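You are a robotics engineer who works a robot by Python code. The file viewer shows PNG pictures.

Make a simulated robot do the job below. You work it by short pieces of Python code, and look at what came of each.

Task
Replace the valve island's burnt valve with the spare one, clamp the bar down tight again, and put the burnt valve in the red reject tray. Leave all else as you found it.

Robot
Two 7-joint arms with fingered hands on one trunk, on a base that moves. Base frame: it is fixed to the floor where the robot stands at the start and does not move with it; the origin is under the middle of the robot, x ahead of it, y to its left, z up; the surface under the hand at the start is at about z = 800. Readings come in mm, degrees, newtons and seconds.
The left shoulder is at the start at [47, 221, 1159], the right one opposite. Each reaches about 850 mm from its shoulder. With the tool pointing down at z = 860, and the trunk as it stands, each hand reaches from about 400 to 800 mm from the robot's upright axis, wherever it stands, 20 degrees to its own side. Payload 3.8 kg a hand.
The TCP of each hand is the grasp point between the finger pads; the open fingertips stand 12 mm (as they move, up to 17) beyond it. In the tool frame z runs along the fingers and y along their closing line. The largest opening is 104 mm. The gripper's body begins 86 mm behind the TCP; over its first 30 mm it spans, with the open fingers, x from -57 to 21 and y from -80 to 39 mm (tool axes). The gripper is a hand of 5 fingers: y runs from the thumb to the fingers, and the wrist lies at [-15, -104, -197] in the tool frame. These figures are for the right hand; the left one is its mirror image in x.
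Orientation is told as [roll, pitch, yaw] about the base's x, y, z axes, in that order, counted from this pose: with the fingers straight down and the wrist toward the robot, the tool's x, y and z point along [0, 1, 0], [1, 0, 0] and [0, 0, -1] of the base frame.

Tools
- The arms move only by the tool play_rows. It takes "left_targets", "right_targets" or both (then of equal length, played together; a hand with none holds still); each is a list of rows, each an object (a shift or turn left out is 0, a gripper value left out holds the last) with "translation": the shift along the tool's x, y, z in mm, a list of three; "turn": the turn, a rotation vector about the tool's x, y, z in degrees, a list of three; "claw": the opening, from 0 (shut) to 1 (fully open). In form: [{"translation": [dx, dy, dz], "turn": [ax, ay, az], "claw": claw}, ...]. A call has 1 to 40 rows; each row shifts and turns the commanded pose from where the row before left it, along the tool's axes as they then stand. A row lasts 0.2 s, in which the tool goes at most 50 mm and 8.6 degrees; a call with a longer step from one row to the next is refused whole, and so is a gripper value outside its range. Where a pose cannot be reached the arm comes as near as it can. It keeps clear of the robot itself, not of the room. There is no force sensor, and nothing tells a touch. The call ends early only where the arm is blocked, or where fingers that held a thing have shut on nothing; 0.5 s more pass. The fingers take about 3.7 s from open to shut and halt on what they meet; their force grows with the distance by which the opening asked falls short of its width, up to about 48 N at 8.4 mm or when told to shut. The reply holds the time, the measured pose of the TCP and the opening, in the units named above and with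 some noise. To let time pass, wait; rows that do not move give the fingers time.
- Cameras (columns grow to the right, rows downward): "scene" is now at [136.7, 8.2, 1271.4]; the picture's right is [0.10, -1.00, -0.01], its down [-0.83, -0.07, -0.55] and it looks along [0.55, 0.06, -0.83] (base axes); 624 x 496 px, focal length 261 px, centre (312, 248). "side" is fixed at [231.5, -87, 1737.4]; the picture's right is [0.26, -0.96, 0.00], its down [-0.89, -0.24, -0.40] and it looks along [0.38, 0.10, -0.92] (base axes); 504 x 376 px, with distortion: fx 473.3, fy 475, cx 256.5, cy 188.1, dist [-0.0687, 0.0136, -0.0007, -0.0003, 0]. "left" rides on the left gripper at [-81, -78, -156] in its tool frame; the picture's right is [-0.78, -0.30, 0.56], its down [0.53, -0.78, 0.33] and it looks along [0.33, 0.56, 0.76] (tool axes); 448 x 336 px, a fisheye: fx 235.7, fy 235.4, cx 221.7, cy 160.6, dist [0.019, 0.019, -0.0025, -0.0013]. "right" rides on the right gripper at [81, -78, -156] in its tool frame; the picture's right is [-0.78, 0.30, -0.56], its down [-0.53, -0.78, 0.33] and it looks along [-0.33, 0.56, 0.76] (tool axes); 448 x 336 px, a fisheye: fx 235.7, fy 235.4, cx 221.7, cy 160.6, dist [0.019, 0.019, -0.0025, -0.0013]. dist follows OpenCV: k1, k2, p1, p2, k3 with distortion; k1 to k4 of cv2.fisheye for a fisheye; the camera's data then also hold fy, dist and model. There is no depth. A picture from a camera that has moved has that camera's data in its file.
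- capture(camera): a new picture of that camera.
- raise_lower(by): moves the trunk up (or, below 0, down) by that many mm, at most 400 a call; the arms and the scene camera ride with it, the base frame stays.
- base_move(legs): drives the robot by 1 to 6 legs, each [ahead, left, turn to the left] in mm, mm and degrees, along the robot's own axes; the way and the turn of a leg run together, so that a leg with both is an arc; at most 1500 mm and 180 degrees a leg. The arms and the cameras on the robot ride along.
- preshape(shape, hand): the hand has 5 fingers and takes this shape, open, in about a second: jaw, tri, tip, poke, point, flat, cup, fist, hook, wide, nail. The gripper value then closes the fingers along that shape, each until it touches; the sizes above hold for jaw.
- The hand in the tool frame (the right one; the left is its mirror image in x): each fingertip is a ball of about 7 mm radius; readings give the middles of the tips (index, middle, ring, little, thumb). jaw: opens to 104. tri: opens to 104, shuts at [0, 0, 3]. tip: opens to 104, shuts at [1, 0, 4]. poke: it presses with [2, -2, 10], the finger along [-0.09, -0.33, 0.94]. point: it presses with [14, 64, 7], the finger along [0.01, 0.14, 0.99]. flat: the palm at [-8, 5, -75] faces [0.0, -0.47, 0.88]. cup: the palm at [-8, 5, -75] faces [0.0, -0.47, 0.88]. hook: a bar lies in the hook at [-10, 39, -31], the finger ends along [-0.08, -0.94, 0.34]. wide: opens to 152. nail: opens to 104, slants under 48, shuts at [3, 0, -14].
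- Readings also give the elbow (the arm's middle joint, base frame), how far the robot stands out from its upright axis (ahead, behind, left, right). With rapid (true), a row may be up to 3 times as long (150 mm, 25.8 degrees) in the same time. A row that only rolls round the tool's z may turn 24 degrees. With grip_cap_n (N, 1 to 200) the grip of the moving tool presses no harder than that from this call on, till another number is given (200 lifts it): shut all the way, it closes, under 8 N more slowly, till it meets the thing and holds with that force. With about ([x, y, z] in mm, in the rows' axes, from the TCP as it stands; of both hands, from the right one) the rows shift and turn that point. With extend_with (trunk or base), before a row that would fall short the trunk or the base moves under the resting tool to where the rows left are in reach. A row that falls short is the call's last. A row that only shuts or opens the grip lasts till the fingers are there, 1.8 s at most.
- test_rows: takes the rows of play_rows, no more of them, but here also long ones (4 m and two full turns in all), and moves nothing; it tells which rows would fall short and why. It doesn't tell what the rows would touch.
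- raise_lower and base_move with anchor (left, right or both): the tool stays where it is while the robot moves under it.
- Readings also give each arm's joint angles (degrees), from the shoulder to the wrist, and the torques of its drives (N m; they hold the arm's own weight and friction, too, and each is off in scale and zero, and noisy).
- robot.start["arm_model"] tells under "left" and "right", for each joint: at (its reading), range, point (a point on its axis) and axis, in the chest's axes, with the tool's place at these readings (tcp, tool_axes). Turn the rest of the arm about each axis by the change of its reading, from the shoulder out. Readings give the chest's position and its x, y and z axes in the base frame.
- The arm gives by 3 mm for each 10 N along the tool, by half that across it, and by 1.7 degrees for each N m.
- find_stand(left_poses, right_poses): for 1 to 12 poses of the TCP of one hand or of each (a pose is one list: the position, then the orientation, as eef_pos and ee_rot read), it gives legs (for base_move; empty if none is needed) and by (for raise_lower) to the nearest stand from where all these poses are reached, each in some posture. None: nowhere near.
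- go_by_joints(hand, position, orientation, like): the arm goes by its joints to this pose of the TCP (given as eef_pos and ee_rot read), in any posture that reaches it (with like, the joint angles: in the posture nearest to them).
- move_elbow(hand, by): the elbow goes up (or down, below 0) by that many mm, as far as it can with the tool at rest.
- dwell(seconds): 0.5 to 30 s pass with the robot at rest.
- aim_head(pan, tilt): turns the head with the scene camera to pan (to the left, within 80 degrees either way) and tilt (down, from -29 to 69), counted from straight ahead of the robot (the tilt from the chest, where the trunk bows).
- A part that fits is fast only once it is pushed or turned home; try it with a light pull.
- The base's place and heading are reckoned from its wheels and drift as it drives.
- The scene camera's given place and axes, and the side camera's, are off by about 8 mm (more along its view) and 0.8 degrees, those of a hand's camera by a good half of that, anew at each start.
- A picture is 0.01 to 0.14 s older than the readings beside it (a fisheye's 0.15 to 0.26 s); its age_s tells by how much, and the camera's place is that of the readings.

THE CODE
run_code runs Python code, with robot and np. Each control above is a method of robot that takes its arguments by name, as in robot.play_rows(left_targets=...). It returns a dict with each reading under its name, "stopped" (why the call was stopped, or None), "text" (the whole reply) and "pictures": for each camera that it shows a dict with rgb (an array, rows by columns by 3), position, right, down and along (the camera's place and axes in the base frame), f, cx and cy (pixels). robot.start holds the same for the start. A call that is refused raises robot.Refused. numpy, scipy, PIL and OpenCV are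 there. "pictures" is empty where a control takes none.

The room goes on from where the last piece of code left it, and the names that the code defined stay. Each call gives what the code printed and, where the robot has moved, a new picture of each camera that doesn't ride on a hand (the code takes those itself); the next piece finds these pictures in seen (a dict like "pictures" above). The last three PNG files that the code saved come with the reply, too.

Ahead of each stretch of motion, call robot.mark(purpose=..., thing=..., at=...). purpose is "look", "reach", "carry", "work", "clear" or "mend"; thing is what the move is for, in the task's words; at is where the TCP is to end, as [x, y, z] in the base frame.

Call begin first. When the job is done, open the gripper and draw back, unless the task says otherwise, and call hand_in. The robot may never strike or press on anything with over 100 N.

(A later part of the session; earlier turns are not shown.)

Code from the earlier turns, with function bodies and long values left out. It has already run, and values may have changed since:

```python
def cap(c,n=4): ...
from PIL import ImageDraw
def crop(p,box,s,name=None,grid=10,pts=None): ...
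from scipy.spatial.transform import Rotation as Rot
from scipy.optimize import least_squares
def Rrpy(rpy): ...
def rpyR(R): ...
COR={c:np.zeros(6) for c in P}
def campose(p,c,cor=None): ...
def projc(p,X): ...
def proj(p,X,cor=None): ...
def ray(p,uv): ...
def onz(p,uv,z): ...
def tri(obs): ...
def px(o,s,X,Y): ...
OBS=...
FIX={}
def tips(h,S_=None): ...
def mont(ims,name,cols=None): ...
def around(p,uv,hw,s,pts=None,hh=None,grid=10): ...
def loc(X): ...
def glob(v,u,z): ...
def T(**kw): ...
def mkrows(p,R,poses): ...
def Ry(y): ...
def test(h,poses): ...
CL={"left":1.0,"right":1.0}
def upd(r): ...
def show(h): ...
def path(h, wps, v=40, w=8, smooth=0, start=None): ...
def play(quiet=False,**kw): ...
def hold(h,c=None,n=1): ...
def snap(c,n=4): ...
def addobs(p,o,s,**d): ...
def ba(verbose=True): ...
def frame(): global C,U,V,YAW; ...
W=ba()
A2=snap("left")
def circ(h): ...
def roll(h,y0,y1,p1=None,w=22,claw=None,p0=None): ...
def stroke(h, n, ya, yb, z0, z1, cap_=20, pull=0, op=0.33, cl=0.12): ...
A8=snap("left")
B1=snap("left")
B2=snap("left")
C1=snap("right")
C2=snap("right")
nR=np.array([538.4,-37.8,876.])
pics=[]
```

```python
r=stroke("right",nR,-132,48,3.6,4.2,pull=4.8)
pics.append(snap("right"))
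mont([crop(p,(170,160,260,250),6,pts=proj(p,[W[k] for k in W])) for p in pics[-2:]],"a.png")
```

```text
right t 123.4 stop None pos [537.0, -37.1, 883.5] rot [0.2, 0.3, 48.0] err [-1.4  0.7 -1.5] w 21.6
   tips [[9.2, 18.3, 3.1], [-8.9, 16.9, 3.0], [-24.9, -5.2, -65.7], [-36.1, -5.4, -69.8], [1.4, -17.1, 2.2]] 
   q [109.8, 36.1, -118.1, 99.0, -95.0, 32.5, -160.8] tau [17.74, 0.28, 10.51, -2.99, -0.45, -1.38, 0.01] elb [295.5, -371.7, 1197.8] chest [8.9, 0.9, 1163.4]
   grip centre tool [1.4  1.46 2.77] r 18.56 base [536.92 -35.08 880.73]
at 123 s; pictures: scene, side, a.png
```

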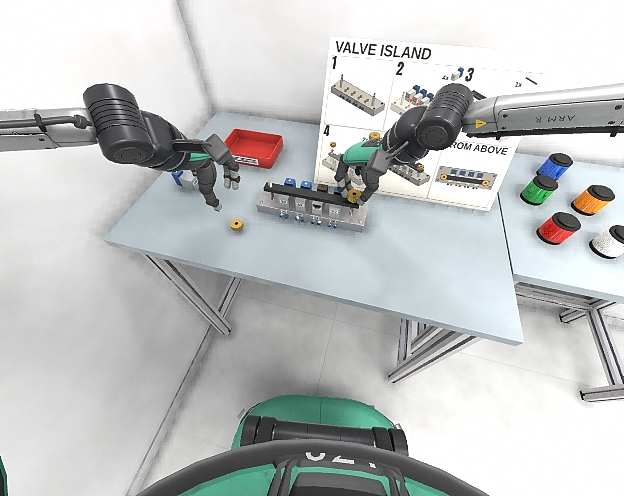

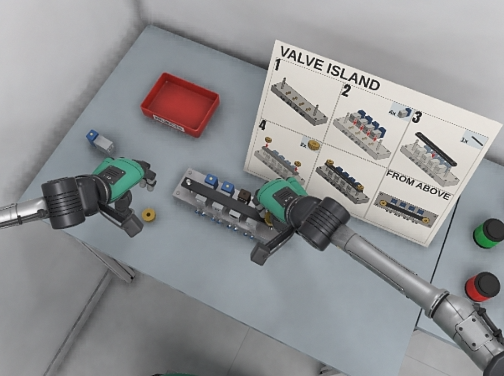

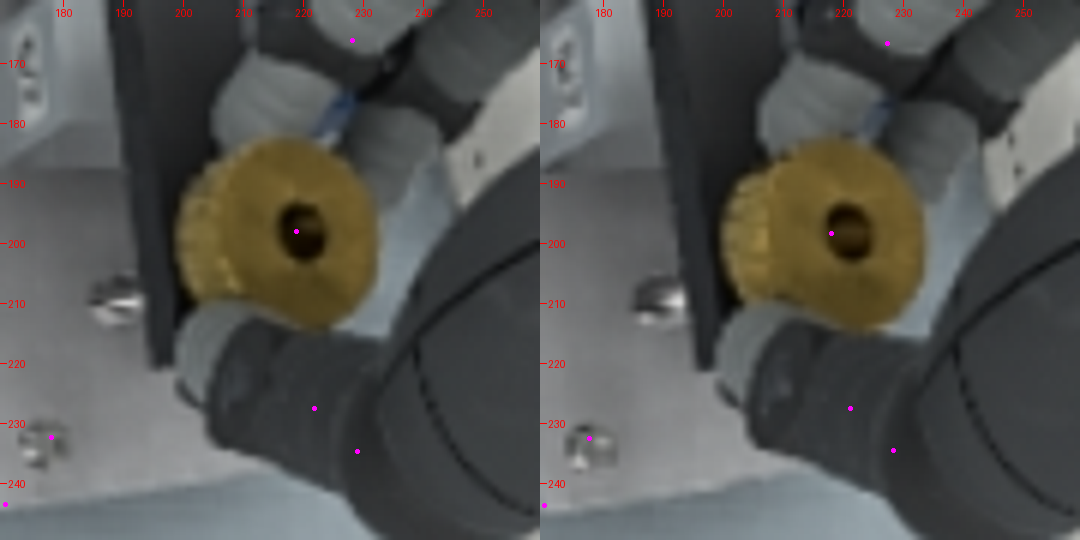

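```python
r=stroke("right",nR,-132,48,4.1,4.7,pull=4.8)
pics.append(snap("right"));s_=snap("scene")
mont([crop(p,(170,160,260,250),6,pts=proj(p,[W[k] for k in W])) for p in pics[-2:]]+[crop(s_,(335,178,371,214),15)],"a.png")
```

```text
right t 130.5 stop None pos [537.1, -37.1, 887.3] rot [0.0, 0.0, 48.2] err [-1.3  0.7  1.8] w 21.6
   tips [[8.5, 17.1, 3.9], [-8.9, 18.3, 2.6], [-25.0, -3.9, -65.7], [-37.3, -5.9, -71.4], [0.7, -16.5, 1.8]] 
   q [109.6, 36.3, -117.1, 98.9, -94.5, 33.2, -161.6] tau [14.38, -0.18, 8.44, -1.74, -0.18, -1.06, 0.12] elb [293.7, -371.5, 1200.2] chest [8.0, -0.7, 1163.1]
   grip centre tool [-1.31  1.67  2.77] r 18.28 base [539.19 -36.72 884.53]
at 130 s; pictures: scene, side, a.png
```

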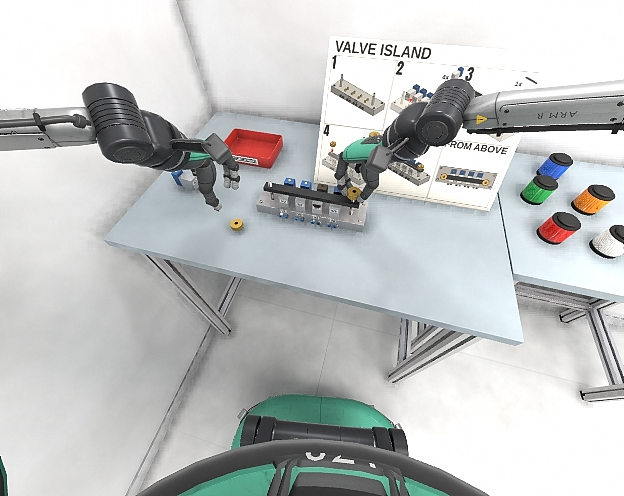

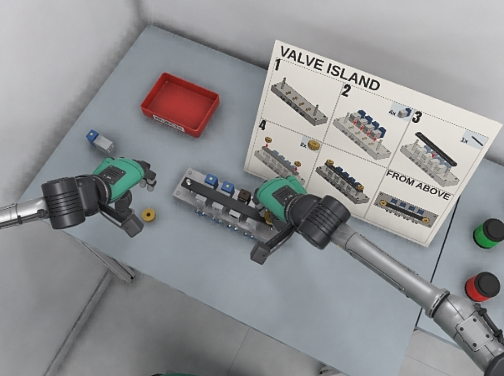

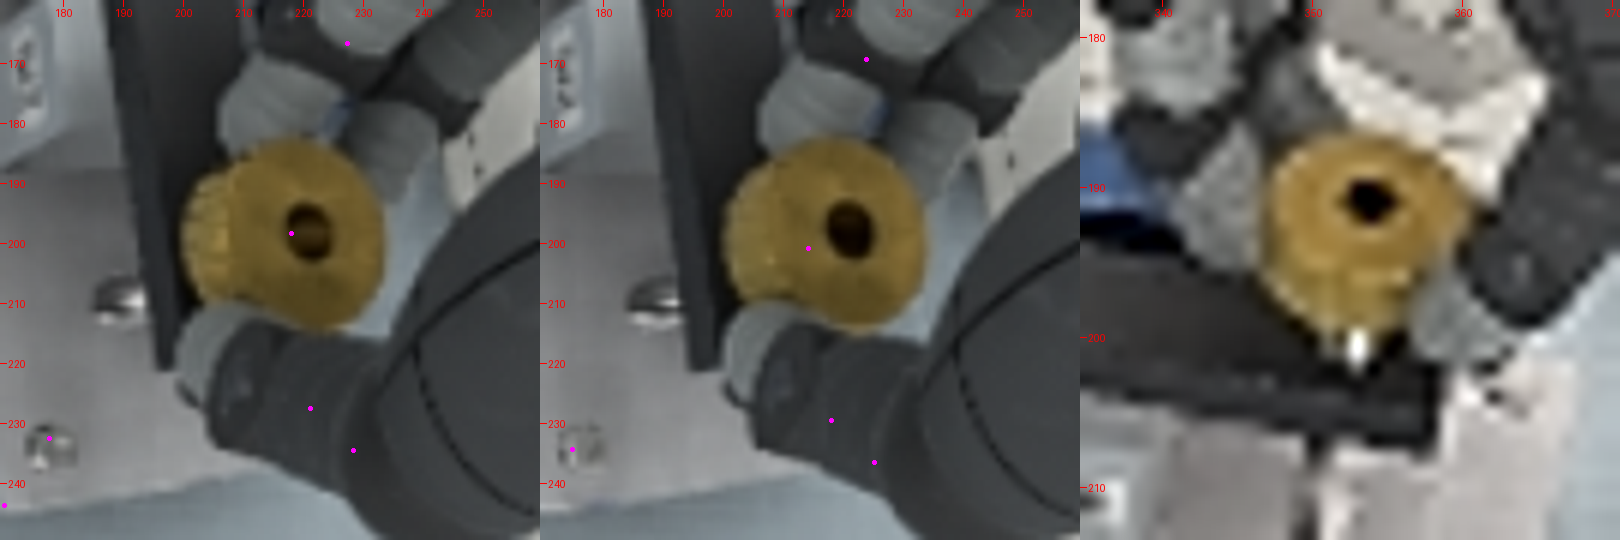

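```python
parkR=glob(-55,-180,810.)
robot.mark(purpose="carry",thing="right thumb nut to the table",at=parkR.tolist())
rows=path("right",[(nR+[0,0,32],Ry(48))],v=10)
rows+=path("right",[(parkR+[0,0,80],Ry(20)),(parkR+[0,0,14],Ry(10))],v=30,smooth=.8,start=rows[-1])
rows+=[(parkR+[0,0,z],Ry(10),.12) for z in (7,3,0,0)]
print(test("right",rows).split("\n")[0])
r=play(right=rows);circ("right")
D1=snap("right");D1s=snap("scene")
crop(D1,(50,20,300,250),5,"a.png",pts=proj(D1,[W[k] for k in W]))
crop(B2,(170,20,448,290),5,"b.png",pts=proj(B2,[W[k] for k in W]))
```

```text
every row is in reach
right t 133.6 stop None pos [467.8, -111.6, 813.0] rot [0.0, 0.0, 10.2] err [-0.03  1.3   3.  ] w 22.8
   tips [[8.4, 16.5, 2.6], [-8.9, 18.3, 2.6], [-25.0, -3.9, -65.7], [-37.3, -5.9, -71.4], [0.3, -18.6, 3.6]] 
   q [104.1, 46.7, -124.1, 120.4, -144.2, 53.6, -91.6] tau [11.16, -1.52, 7.02, 0.02, -0.71, -0.21, 0.08] elb [268.7, -417.0, 1164.5] chest [8.3, -0.3, 1162.2]
   grip centre tool [-2.02  0.42  2.93] r 19.16 base [ 468.57 -113.51  810.07]
at 134 s; pictures: scene, side, a.png, b.png
```

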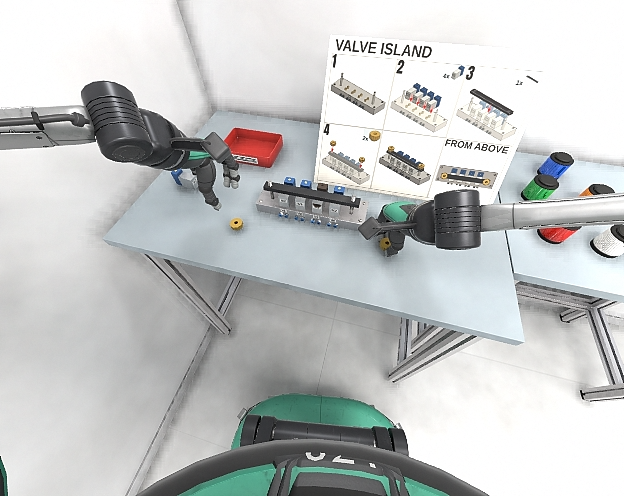

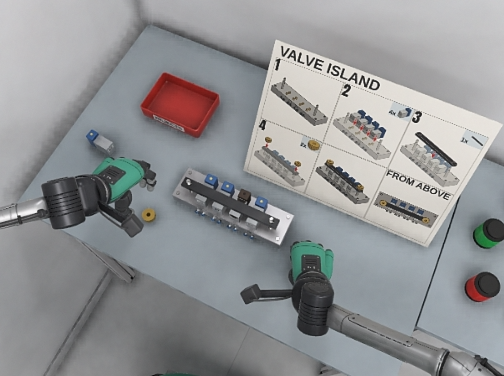

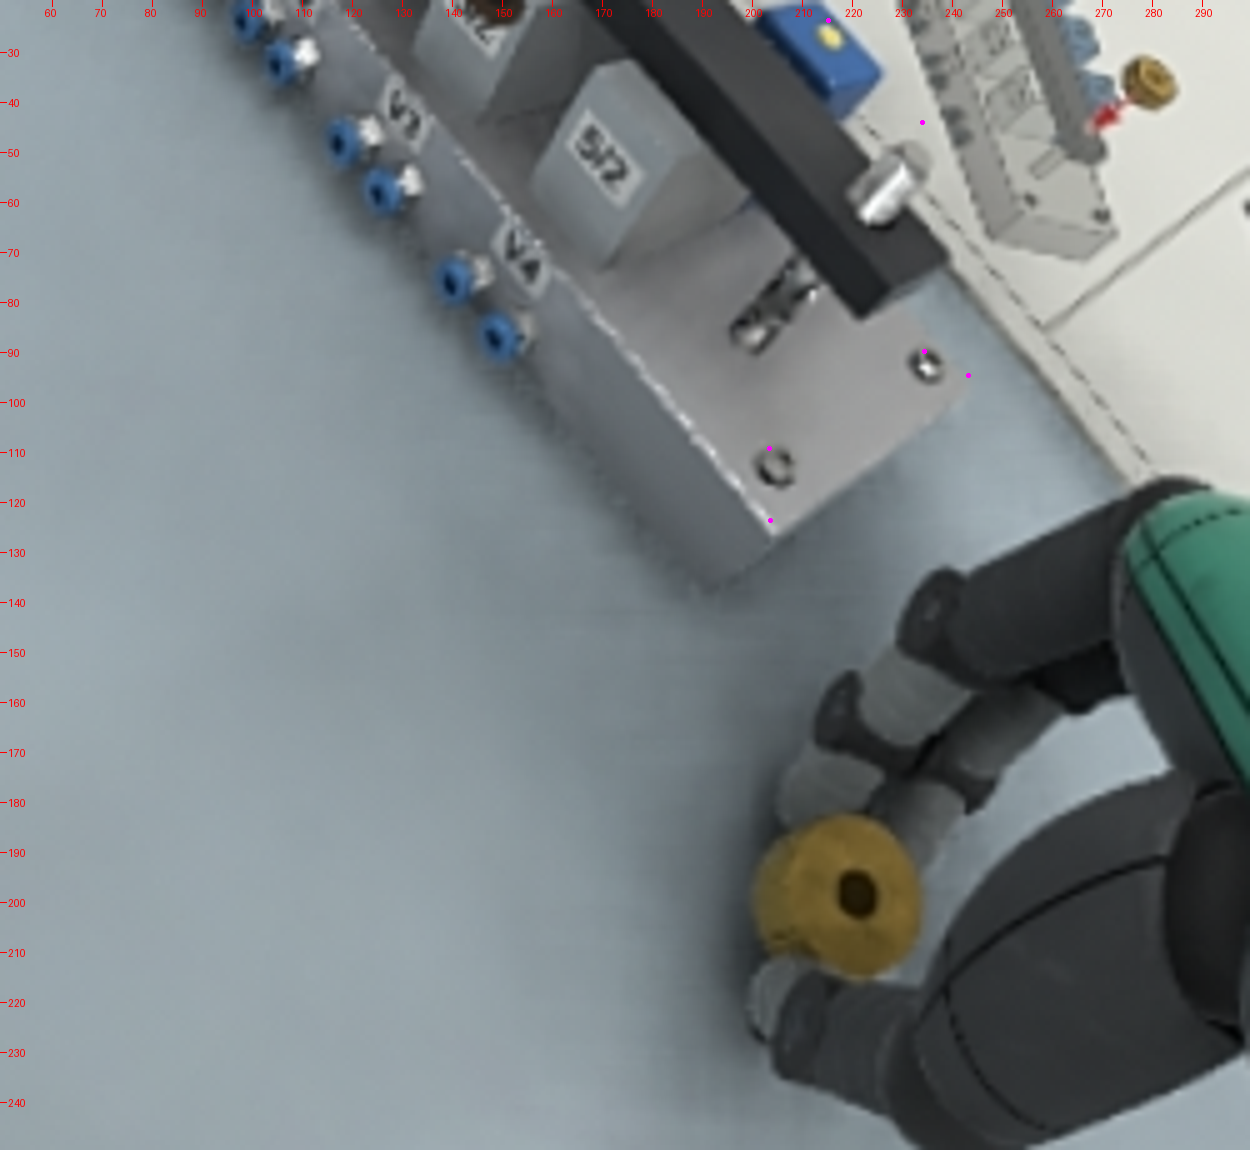

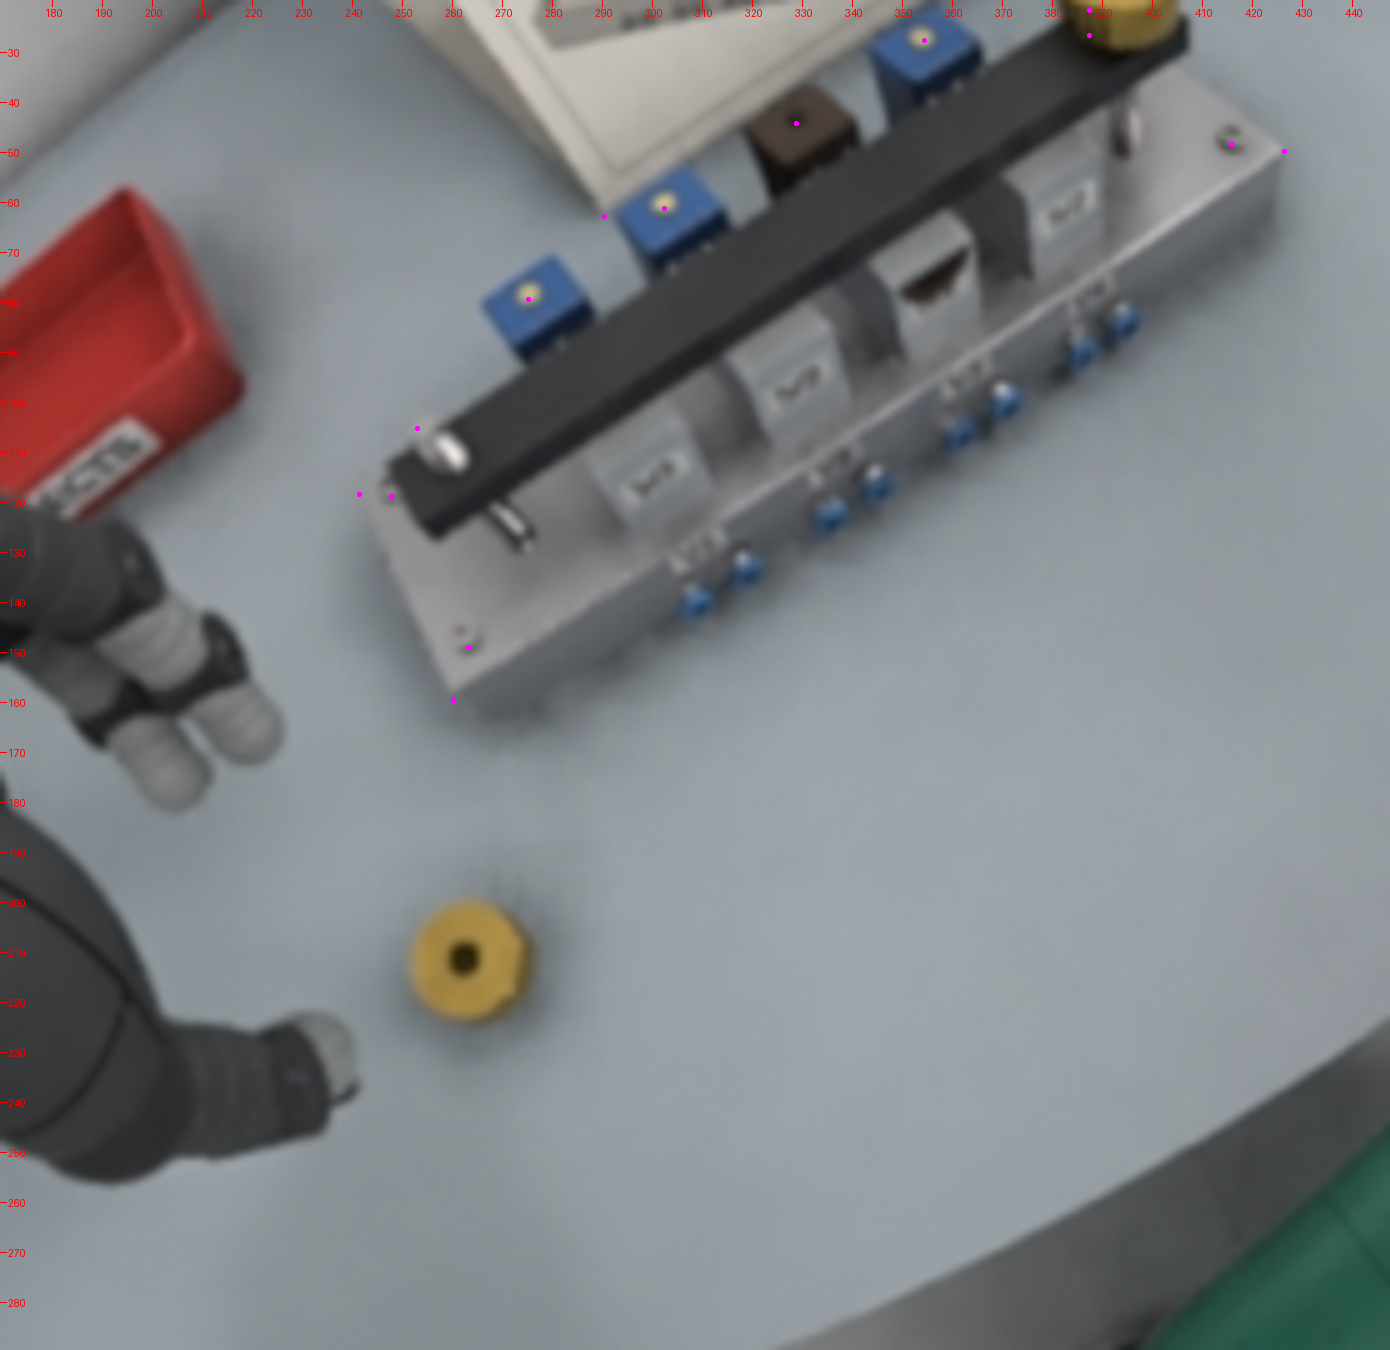

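```python
addobs(B2,(170,20),5,l1=(529,293),l2=(664,203),l3=(796,118),l4=(923,37),sFL=(466,638),sFR=(1231,139),FL=(452,692),FR=(1284,148))
addobs(D1,(50,20),5,l4=(829,37),sFR=(774,467),sBR=(926,365),FR=(775,537))
addobs(C1,(110,90),6.5,nR=(598,752),l4=(414,1039),sBR=(226,696),sFR=(502,668),BR=(163,642),FR=(536,619))
for i,X in enumerate(tips("right",C1["S"])):FIX[f"t2r{i}"]=X
addobs(C1,(110,90),6.5,t2r0=(700,515),t2r1=(795,574),t2r4=(615,935))
for i,X in enumerate(tips("left",B2["S"])):FIX[f"t3l{i}"]=X
addobs(B2,(170,20),5,t3l0=(247,729),t3l1=(173,773),t3l4=(310,1060))
addobs(C2,(130,130),5,nR=(450,355),l4=(292,604),sBR=(121,311),sFR=(348,293))
addobs(A2,(170,140),6,nL=(290,342),l2=(33,208),sFL=(625,433),sBL=(410,652))
addobs(A8,(190,165),7,l1=(386,590),sFL=(362,138))
addobs(B1,(150,40),5,sFL=(352,348),FL=(328,414))
def campose(p,c,cor=None):
    cor=COR[c]+p.get("d",0) if cor is None else cor
    R=np.array([p["right"],p["down"],p["along"]]).T
    u,_,vt=np.linalg.svd(R);R=u@vt
    return np.array(p["position"])+R@cor[:3], R@Rot.from_rotvec(np.radians(cor[3:])).as_matrix()
PS=np.array([.9,.9,.9,.13,.13,.13])
def ba():
    names=sorted({k for _,k,_ in OBS if k not in FIX});cams=list(COR)
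    pics=[]
    for p,_,_ in OBS:
        if not any(p is q for q in pics):pics.append(p)
    by=[[(k,uv) for p,k,uv in OBS if p is q] for q in pics]
    X0=[W[n] if n in W else tri([(p,uv) for p,k,uv in OBS if k==n])[0] for n in names]
    sig={"scene":[5,5,8,.5,.5,.5],"side":[5,5,8,.5,.5,.5],"left":[2.7,2.7,4,.3,.3,.3],"right":[2.7,2.7,4,.3,.3,.3]}
    n0=24+6*len(pics)
    def f(v):
        cor={c:v[6*i:6*i+6] for i,c in enumerate(cams)};pc=v[24:n0].reshape(-1,6);X=dict(zip(names,v[n0:].reshape(-1,3)));X.update(FIX)
        r=[((proj(p,np.array([X[k] for k,_ in b]),cor[p["c"]]+d)-np.array([u for _,u in b]))/np.array([[1.2 if k in FIX else .9 if k in("FL","FR","BL","BR","bdBL") else .35] for k,_ in b])).ravel() for p,b,d in zip(pics,by,pc)]
        return np.concatenate(r+[cor[c]/sig[c] for c in cams]+[(pc/PS).ravel()])
    s=least_squares(f,np.r_[np.concatenate([COR[c] for c in cams]),np.zeros(6*len(pics)),np.ravel(X0)])
    for i,c in enumerate(cams):COR[c]=s.x[6*i:6*i+6];print(c,COR[c])
    for p,d in zip(pics,s.x[24:n0].reshape(-1,6)):p["d"]=d
    print("rms",np.sqrt(np.mean(s.fun**2)),"max",np.abs(s.fun).max())
    return dict(zip(names,s.x[n0:].reshape(-1,3)))
W=ba();frame()
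def box(v0,v1,u0,u1,z0,z1,f=None):
    f=f or glob
    c=[[[f(v,u,z) for z in (z0,z1)] for u in (u0,u1)] for v in (v0,v1)];E=[]
    for a in (0,1):
        for b in (0,1):E+=[(c[0][a][b],c[1][a][b]),(c[a][0][b],c[a][1][b]),(c[a][b][0],c[a][b][1])]
    return E
def wire(p,bx,s,E,name=None,pts=None,col=(0,255,0)):
    im=crop(p,bx,s,pts=pts);d=ImageDraw.Draw(im)
    for a,b in E:
        u=(proj(p,np.linspace(a,b,8))-bx[:2]+.5)*s;d.line([tuple(x) for x in u],fill=col)
    if name:im.save(name)
    return im
ZB=825
def valve(u):return box(-20,20,u-11,u+11,ZB,ZB+32)+box(20,36,u-11,u+11,ZB+6,ZB+38)
E=box(-10,10,-106,106,ZB+32,ZB+42)+box(-26,45,-124.5,124.5,801,ZB)+sum([valve(u) for u in (57,19,-19,-57)],[])
wire(D1,(90,0,260,145),8,E,"a.png");wire(B2,(235,15,435,170),7,E,"b.png");wire(C2,(130,170,240,336),8,E,"c.png")
```

```text
scene [-1.43  0.16 13.04  0.64  0.37  0.79]
side [ 1.62 -2.05 -2.88 -0.03  0.22  0.22]
left [ 1.99  2.53 -4.99 -0.53  0.34 -0.52]
right [ 1.89  2.04 -4.46  0.04  0.29  0.62]
rms 0.5130425766773049 max 2.135393039666743
yaw -10.729664305907635 [556.05  53.57   0.  ]
BL [624.84 166.53 821.6 ] [ 46.56 123.79 821.6 ]
BR [576.67 -77.03 824.75] [  44.58 -124.48  824.75]
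FL [553.57 180.18 824.91] [-26.01 123.93 824.91]
FR [507.69 -64.24 824.68] [ -25.58 -124.76  824.68]
bdBL [657.47  54.58 804.03] [ 99.46  19.87 804.03]
l1 [594.82 103.95 864.17] [ 28.71  56.72 864.17]
l2 [587.8   66.66 863.9 ] [ 28.76  18.77 863.9 ]
l3 [580.79  29.57 863.63] [ 28.78 -18.98 863.63]
l4 [573.52  -7.84 863.71] [ 28.6  -57.09 863.71]
nL [573.11 143.91 880.8 ] [ -0.06  91.93 880.8 ]
nR [538.99 -36.76 880.51] [  0.06 -91.93 880.51]
sBL [612.46 159.86 826.03] [ 35.64 114.93 826.03]
sBR [569.42 -65.95 826.24] [  35.39 -114.95  826.24]
sFL [561.46 169.49 825.67] [-16.27 114.89 825.67]
sFR [518.62 -56.56 825.86] [ -16.27 -115.18  825.86]
sp [639.42 397.16 838.08] [ 17.94 353.1  838.08]
at 134 s; pictures: a.png, b.png, c.png
```

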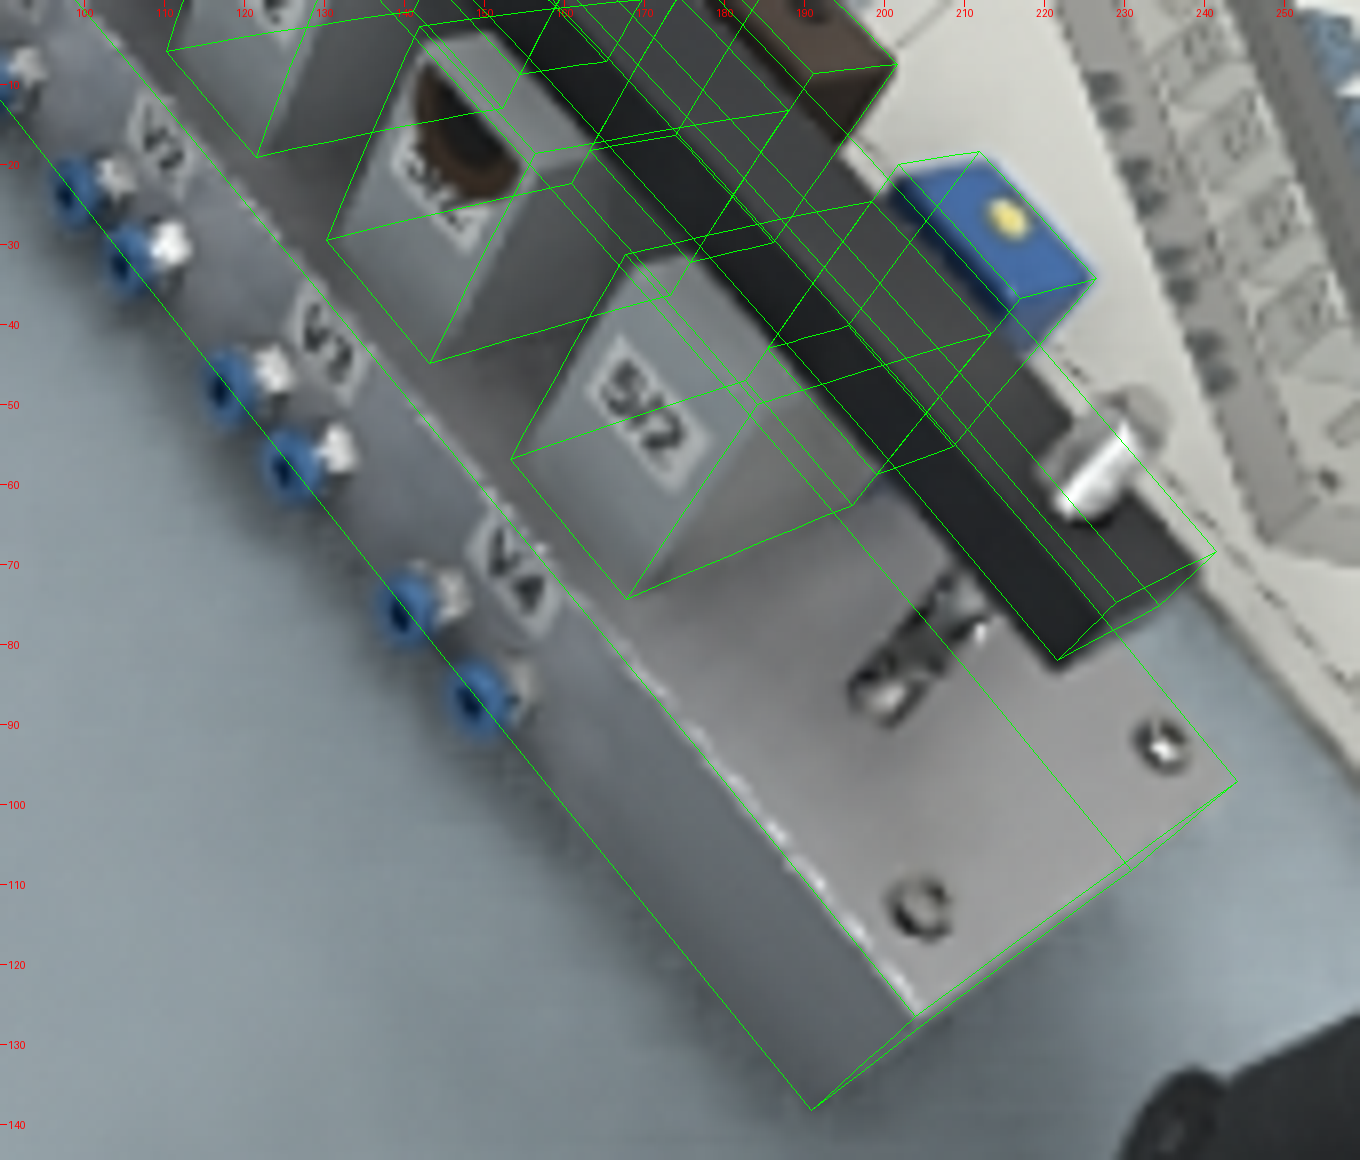

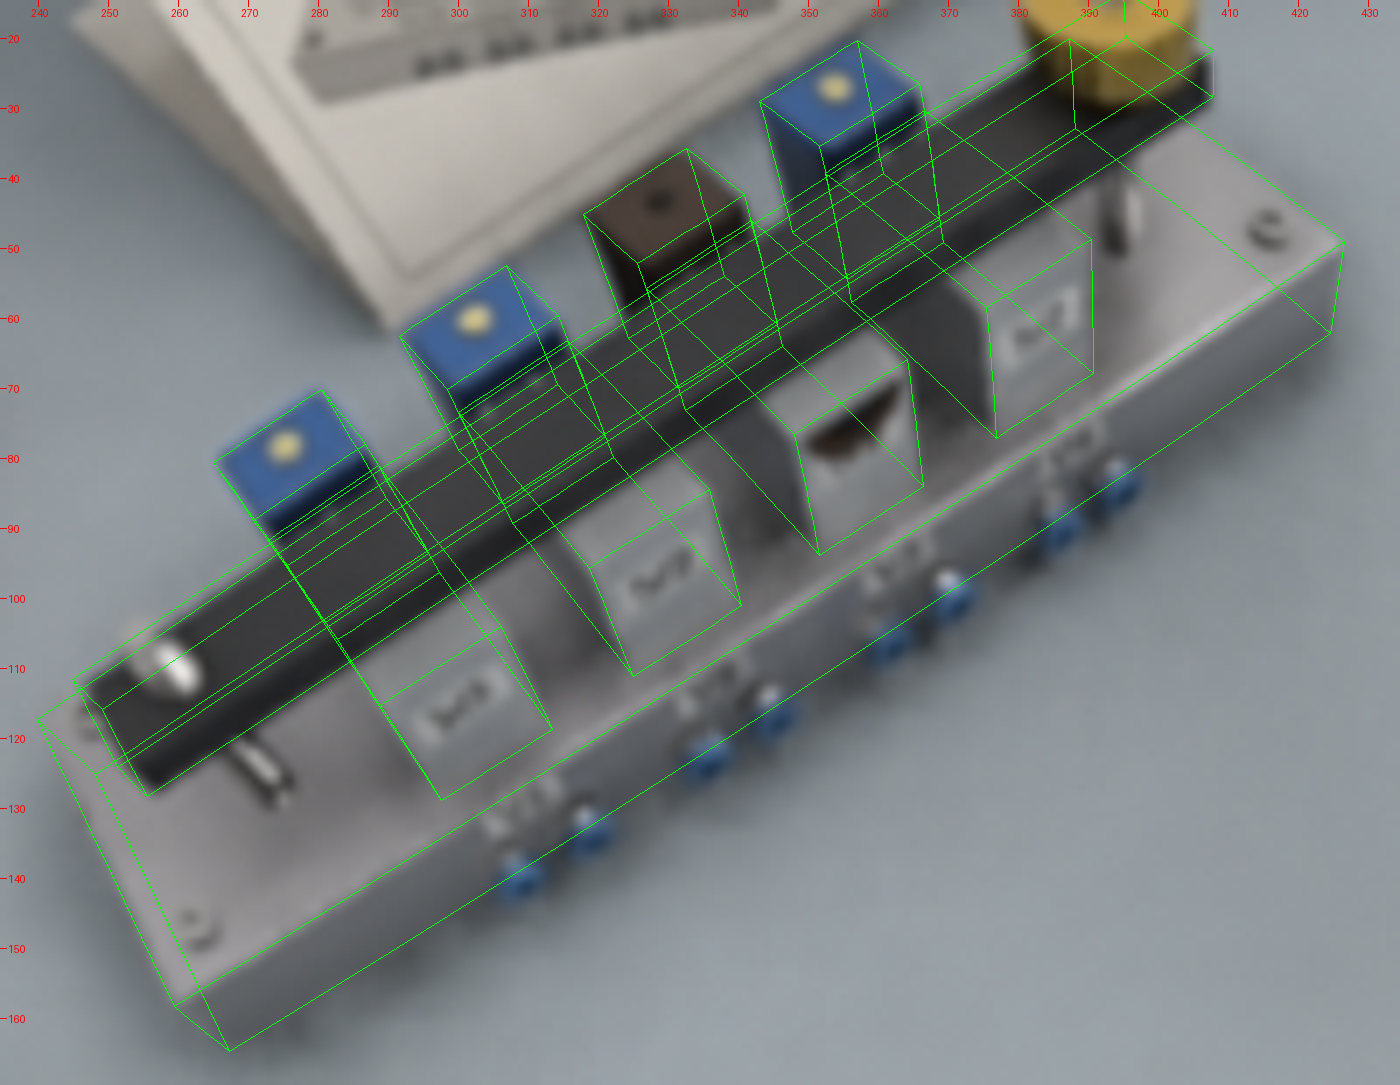

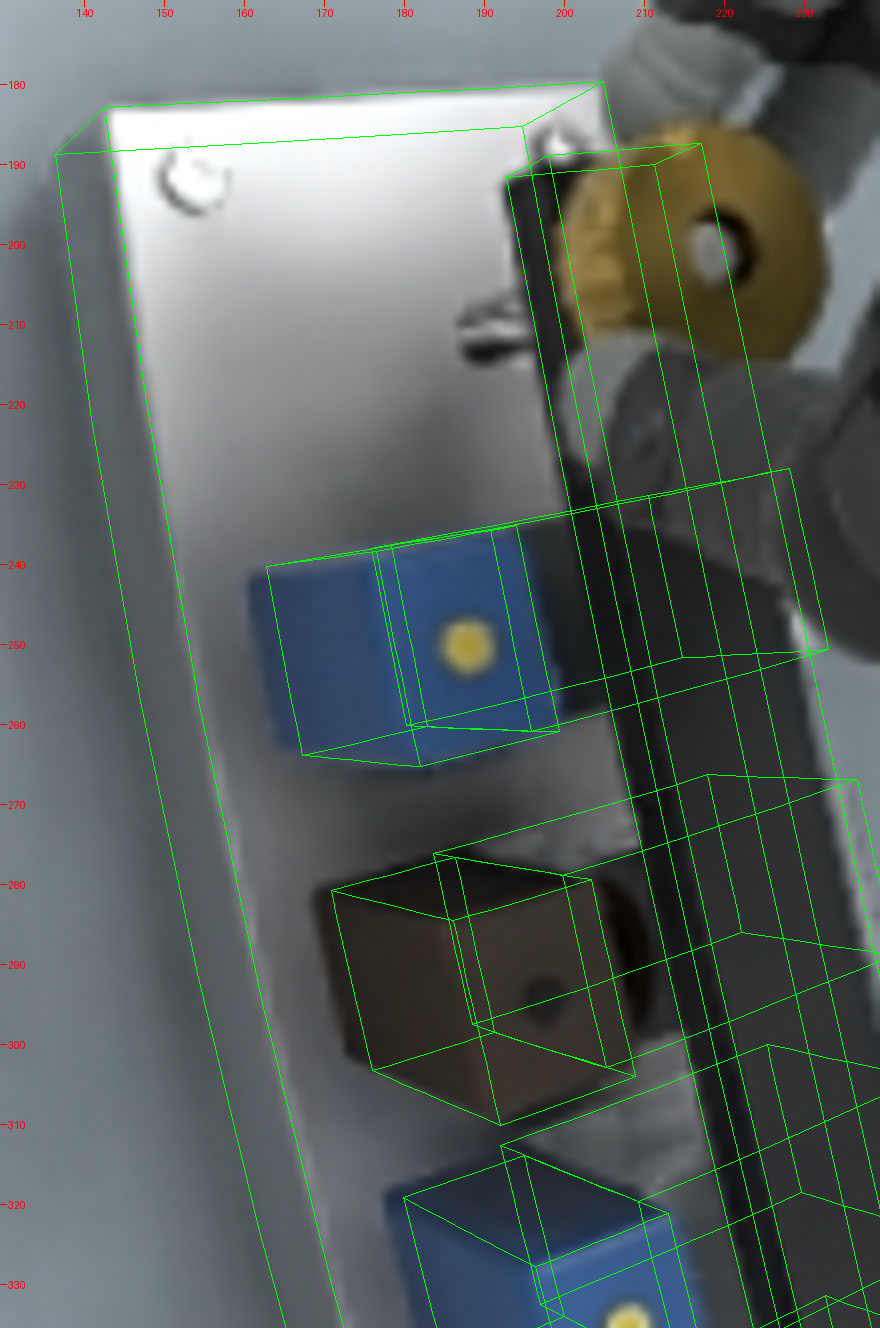

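```python
robot.mark(purpose="clear",thing="right thumb nut",at=(parkR+[0,0,60]).tolist())
rows=hold("right",.40);rows+=path("right",[(parkR+[0,0,60],Ry(10),.5)],v=30,start=rows[-1])
r=play(right=rows,quiet=True)
barP=glob(0,-1,863.5)+[.6,-.8,0]
robot.mark(purpose="reach",thing="bar",at=barP.tolist())
upd(robot.preshape(shape="tip",hand="right"));CL["right"]=1.;show("right")
D2=snap("right")
rows=path("right",[(glob(-35,-125,912),Ry(4),.8),(barP+[0,0,45],Ry(YAW),.4),(barP+[0,0,20],Ry(YAW),.33)],v=25,smooth=.8);rows+=[rows[-1]]*2
r=play(right=rows)
D3=snap("right");D3s=snap("scene");D3l=snap("left")
KP=["l1","l2","l3","l4","sFL","sFR","sBL","sBR"]
def kp(p,h=None):return proj(p,np.r_[[W[k] for k in KP],tips(h,p["S"])[[0,4]]] if h else [W[k] for k in KP])
crop(D3,(90,80,290,290),6,"a.png",pts=kp(D3,"right"))
crop(D3l,(235,0,435,170),6,"b.png",pts=kp(D3l,"right"))
crop(D3s,(245,140,380,235),9,"c.png",pts=kp(D3s,"right"))
```

```text
right t 136.8 stop None pos [467.9, -112.9, 872.9] rot [0.0, 0.0, 10.2] err [0.07 0.   2.9 ] w 92.7
   tips [[1.6, 57.9, 1.8], [-10.1, -3.6, -44.9], [-24.9, -6.9, -55.4], [-36.5, -7.5, -62.1], [-1.2, -58.9, 2.4]] 
   q [111.6, 50.1, -121.1, 125.2, -134.1, 56.9, -97.7] tau [11.11, -1.63, 6.68, 0.01, -0.63, -0.13, 0.1] elb [251.2, -427.8, 1192.6] chest [8.3, -0.3, 1162.2]
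right t 140.2 stop None pos [555.3, 53.0, 886.0] rot [0.1, 0.0, -10.4] err [-1.16  1.21  2.5 ] w 31.2
   tips [[0.3, 23.3, 3.6], [-9.1, -4.1, -47.1], [-24.9, -6.9, -55.4], [-36.5, -7.5, -62.1], [-0.2, -23.4, 2.9]] 
   q [104.8, 8.2, -111.0, 85.7, -119.8, 71.8, -82.1] tau [15.09, 0.66, 7.27, -1.5, -0.77, 0.05, 0.16] elb [339.5, -233.9, 1186.9] chest [7.9, 0.5, 1165.3]
at 140 s; pictures: scene, side, a.png, b.png, c.png
```

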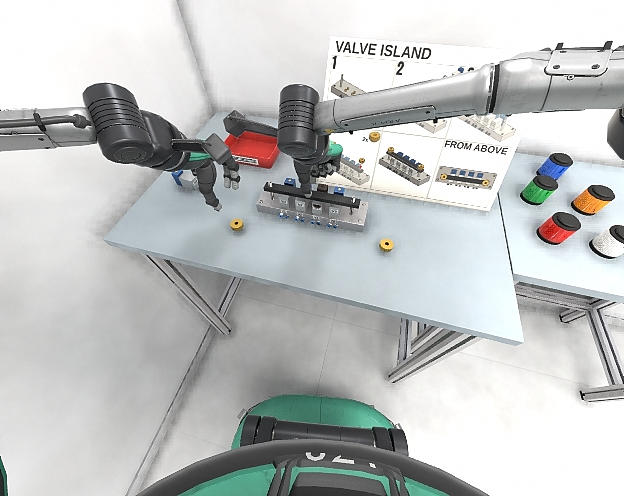

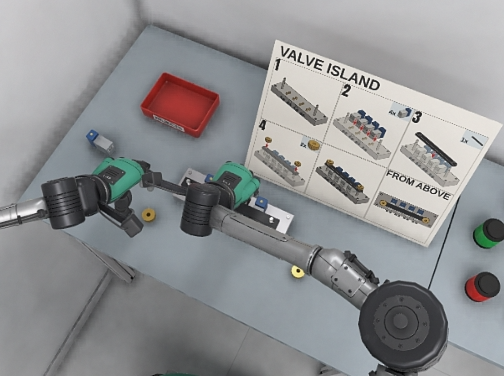

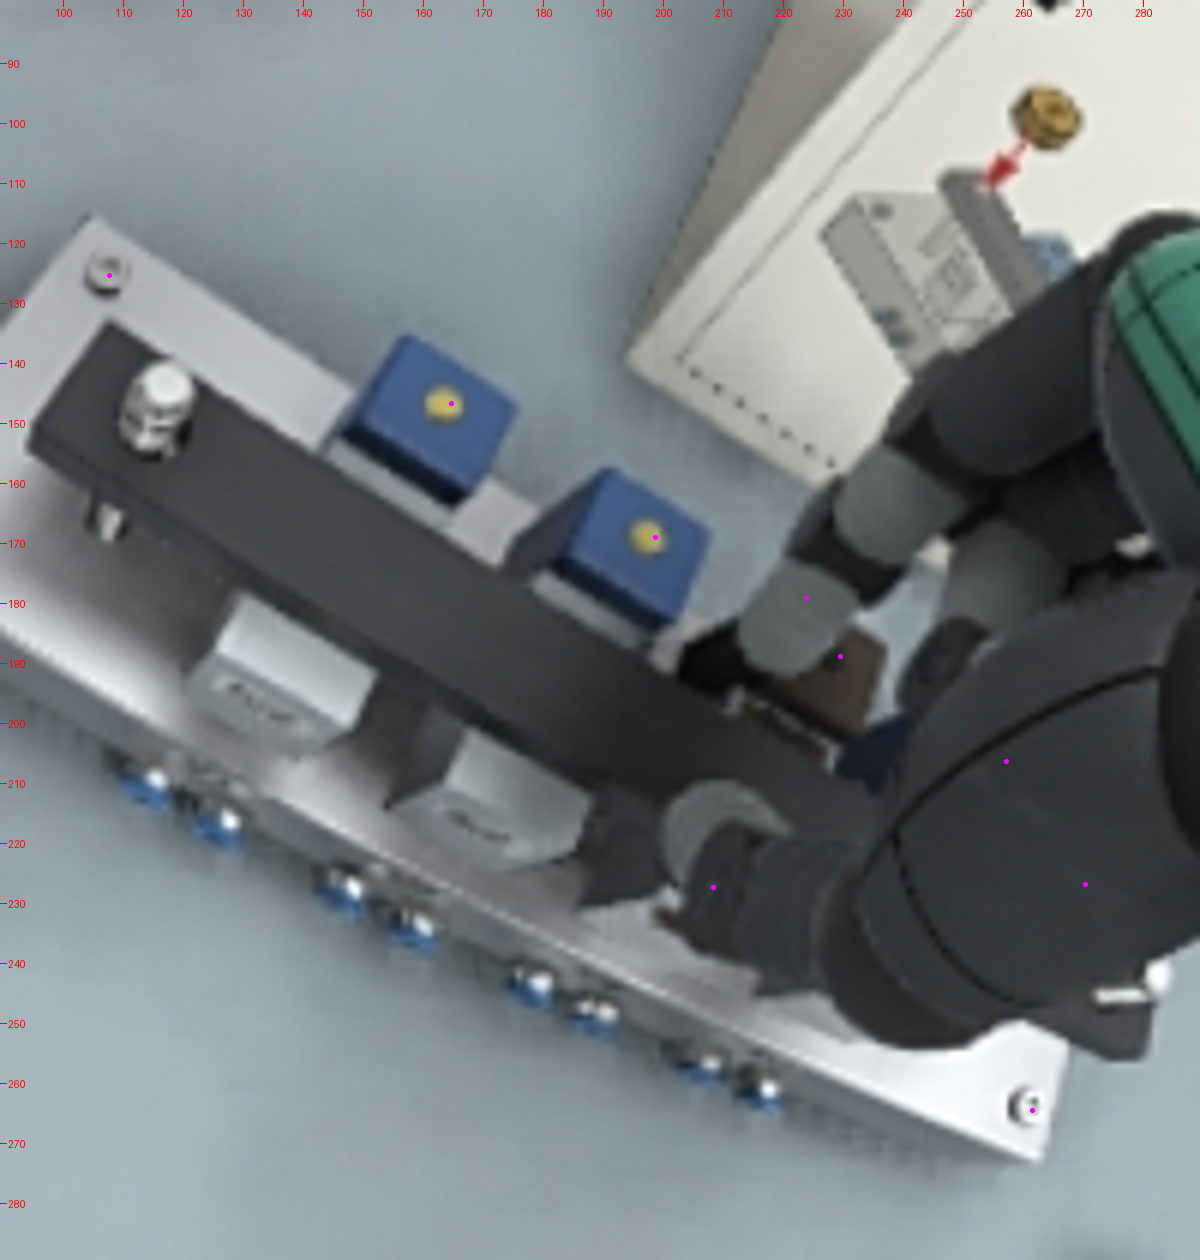

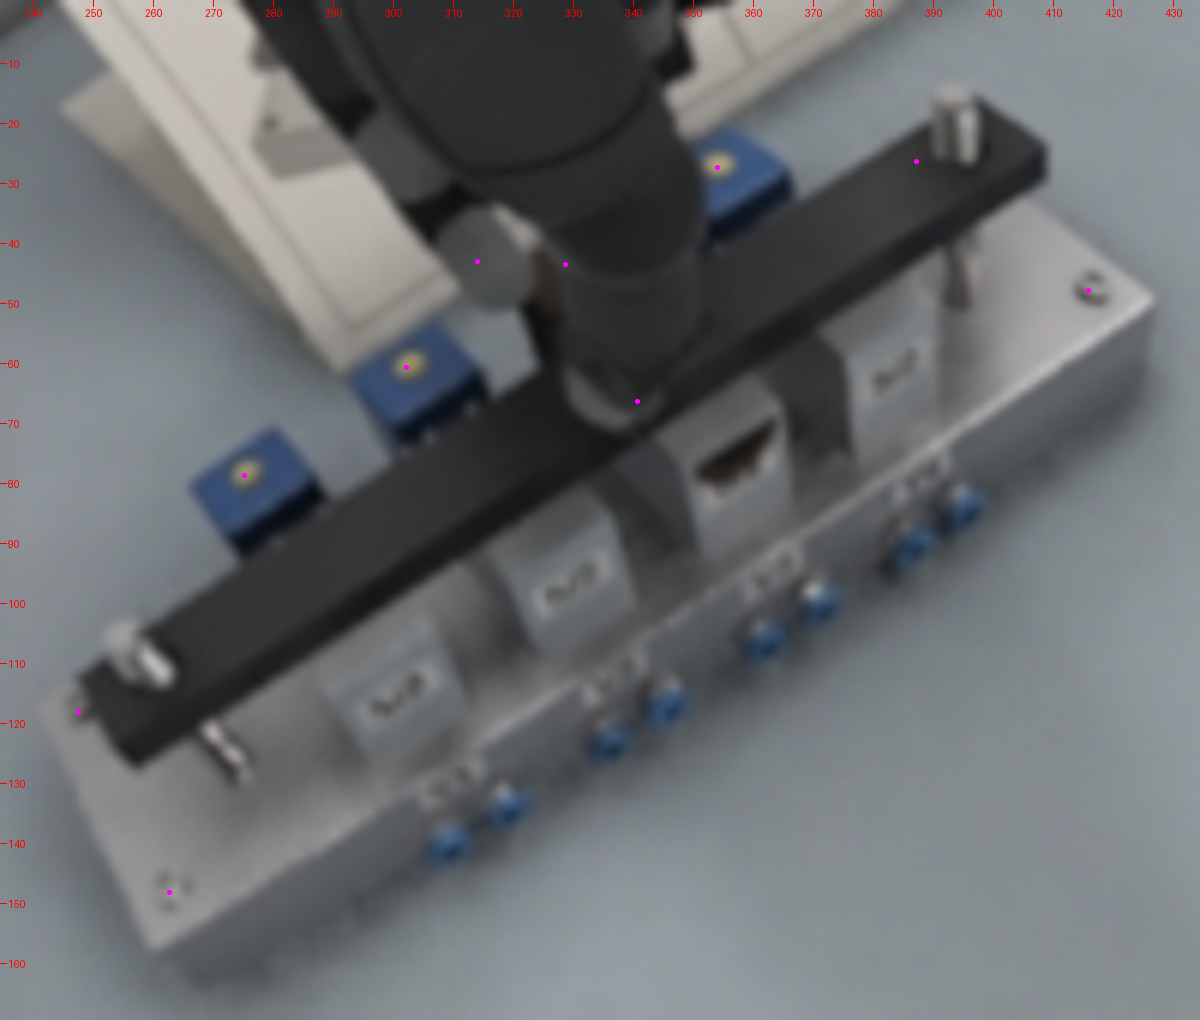

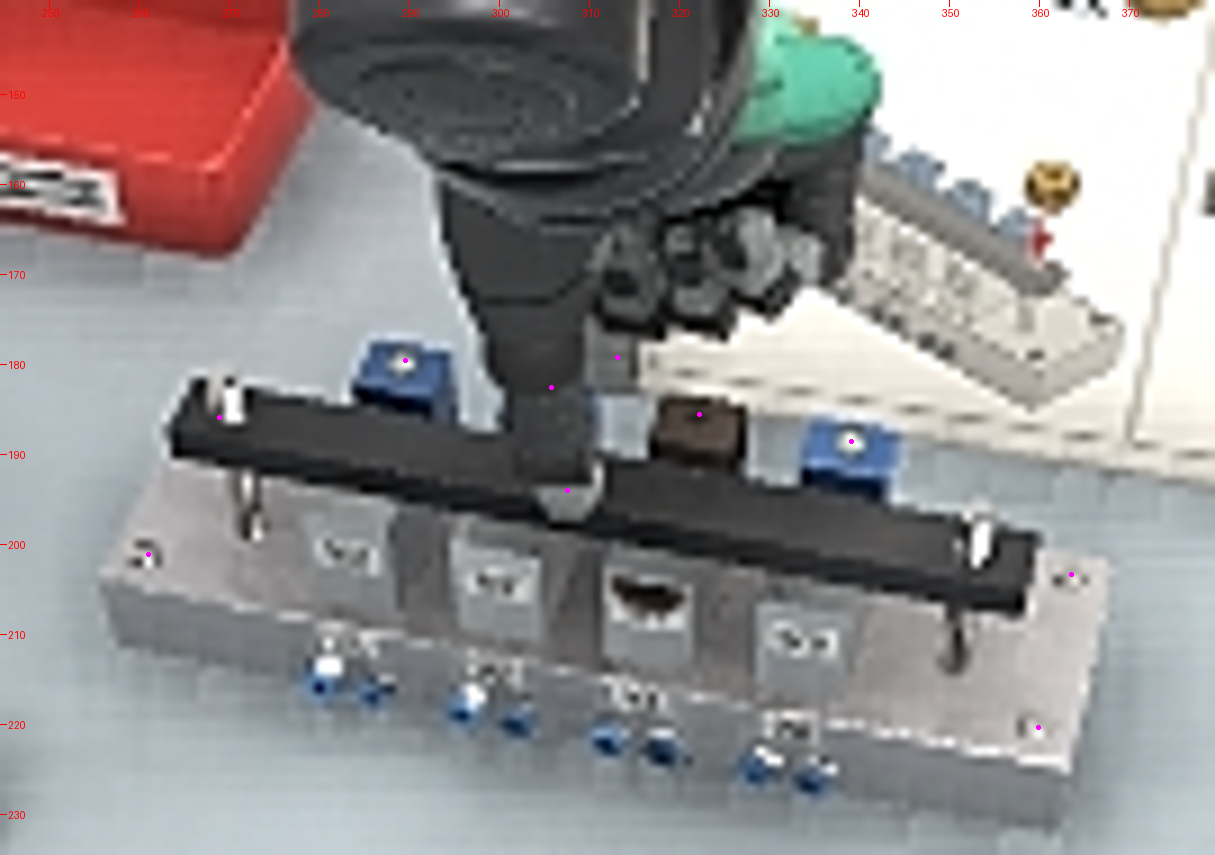

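```python
print(test("right",hold("right")))
D3b=snap("right");D3lb=snap("left")
mont([crop(p,(170,150,260,250),7,pts=kp(p,"right")) for p in (D3,D3b)],"a.png")
def pnp(p,o,s,**d):
    X=np.array([W[k] for k in d]);uv=np.array([px(o,s,*v) for v in d.values()])
    f=lambda e:np.r_[((proj(p,X,COR[p["c"]]+e)-uv)/.3).ravel(),e/PS]
    q=least_squares(f,np.zeros(6));p["d"]=q.x;print("pnp",q.x,"res",np.abs(q.fun[:-6]).max()*.3)
pnp(D3,(90,80),6,l1=(443,404),l2=(648,538),sBL=(106,272),sFR=(1027,1106))
pnp(D3l,(235,0),6,l1=(246,472),l2=(409,364),l4=(718,165),sFL=(172,889),sFR=(1091,288))
print(loc(tri([(D3,px((90,80),6,785,628)),(D3l,px((235,0),6,497,274))])[0]),loc(tri([(D3,px((90,80),6,722,840)),(D3l,px((235,0),6,617,380))])[0]))
print([loc(t) for t in tips("right")[[0,4]]])
print("stud top",loc(tri([(D3,px((90,80),6,168,383)),(D3l,px((235,0),6,121,636))])[0]),loc(tri([(D1,px((90,0),8,1139,410)),(D3l,px((235,0),6,954,97))])[0]))
```

```text
every row is in reach
right fingertips at the last pose, as now bent (base frame): [[579.0, 48.0, 883.0], [551.0, 45.0, 934.0], [545.0, 29.0, 942.0], [542.0, 19.0, 949.0], [533.0, 57.0, 884.0]]
pnp [ 0.96 -0.06 -0.54 -0.08  0.05  0.  ] res 0.38795589867766017
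pnp [-0.22  0.41  0.09 -0.04 -0.03 -0.01] res 0.19722854554999003
[ 16.96  -0.02 882.26] [-16.6   -1.73 881.28]
[array([ 22.67,  -0.26, 882.4 ]), array([-24.03,  -1.03, 883.1 ])]
stud top [  0.03  91.47 877.62] [ -0.9  -92.32 877.46]
at 140 s; pictures: scene, side, a.png
```

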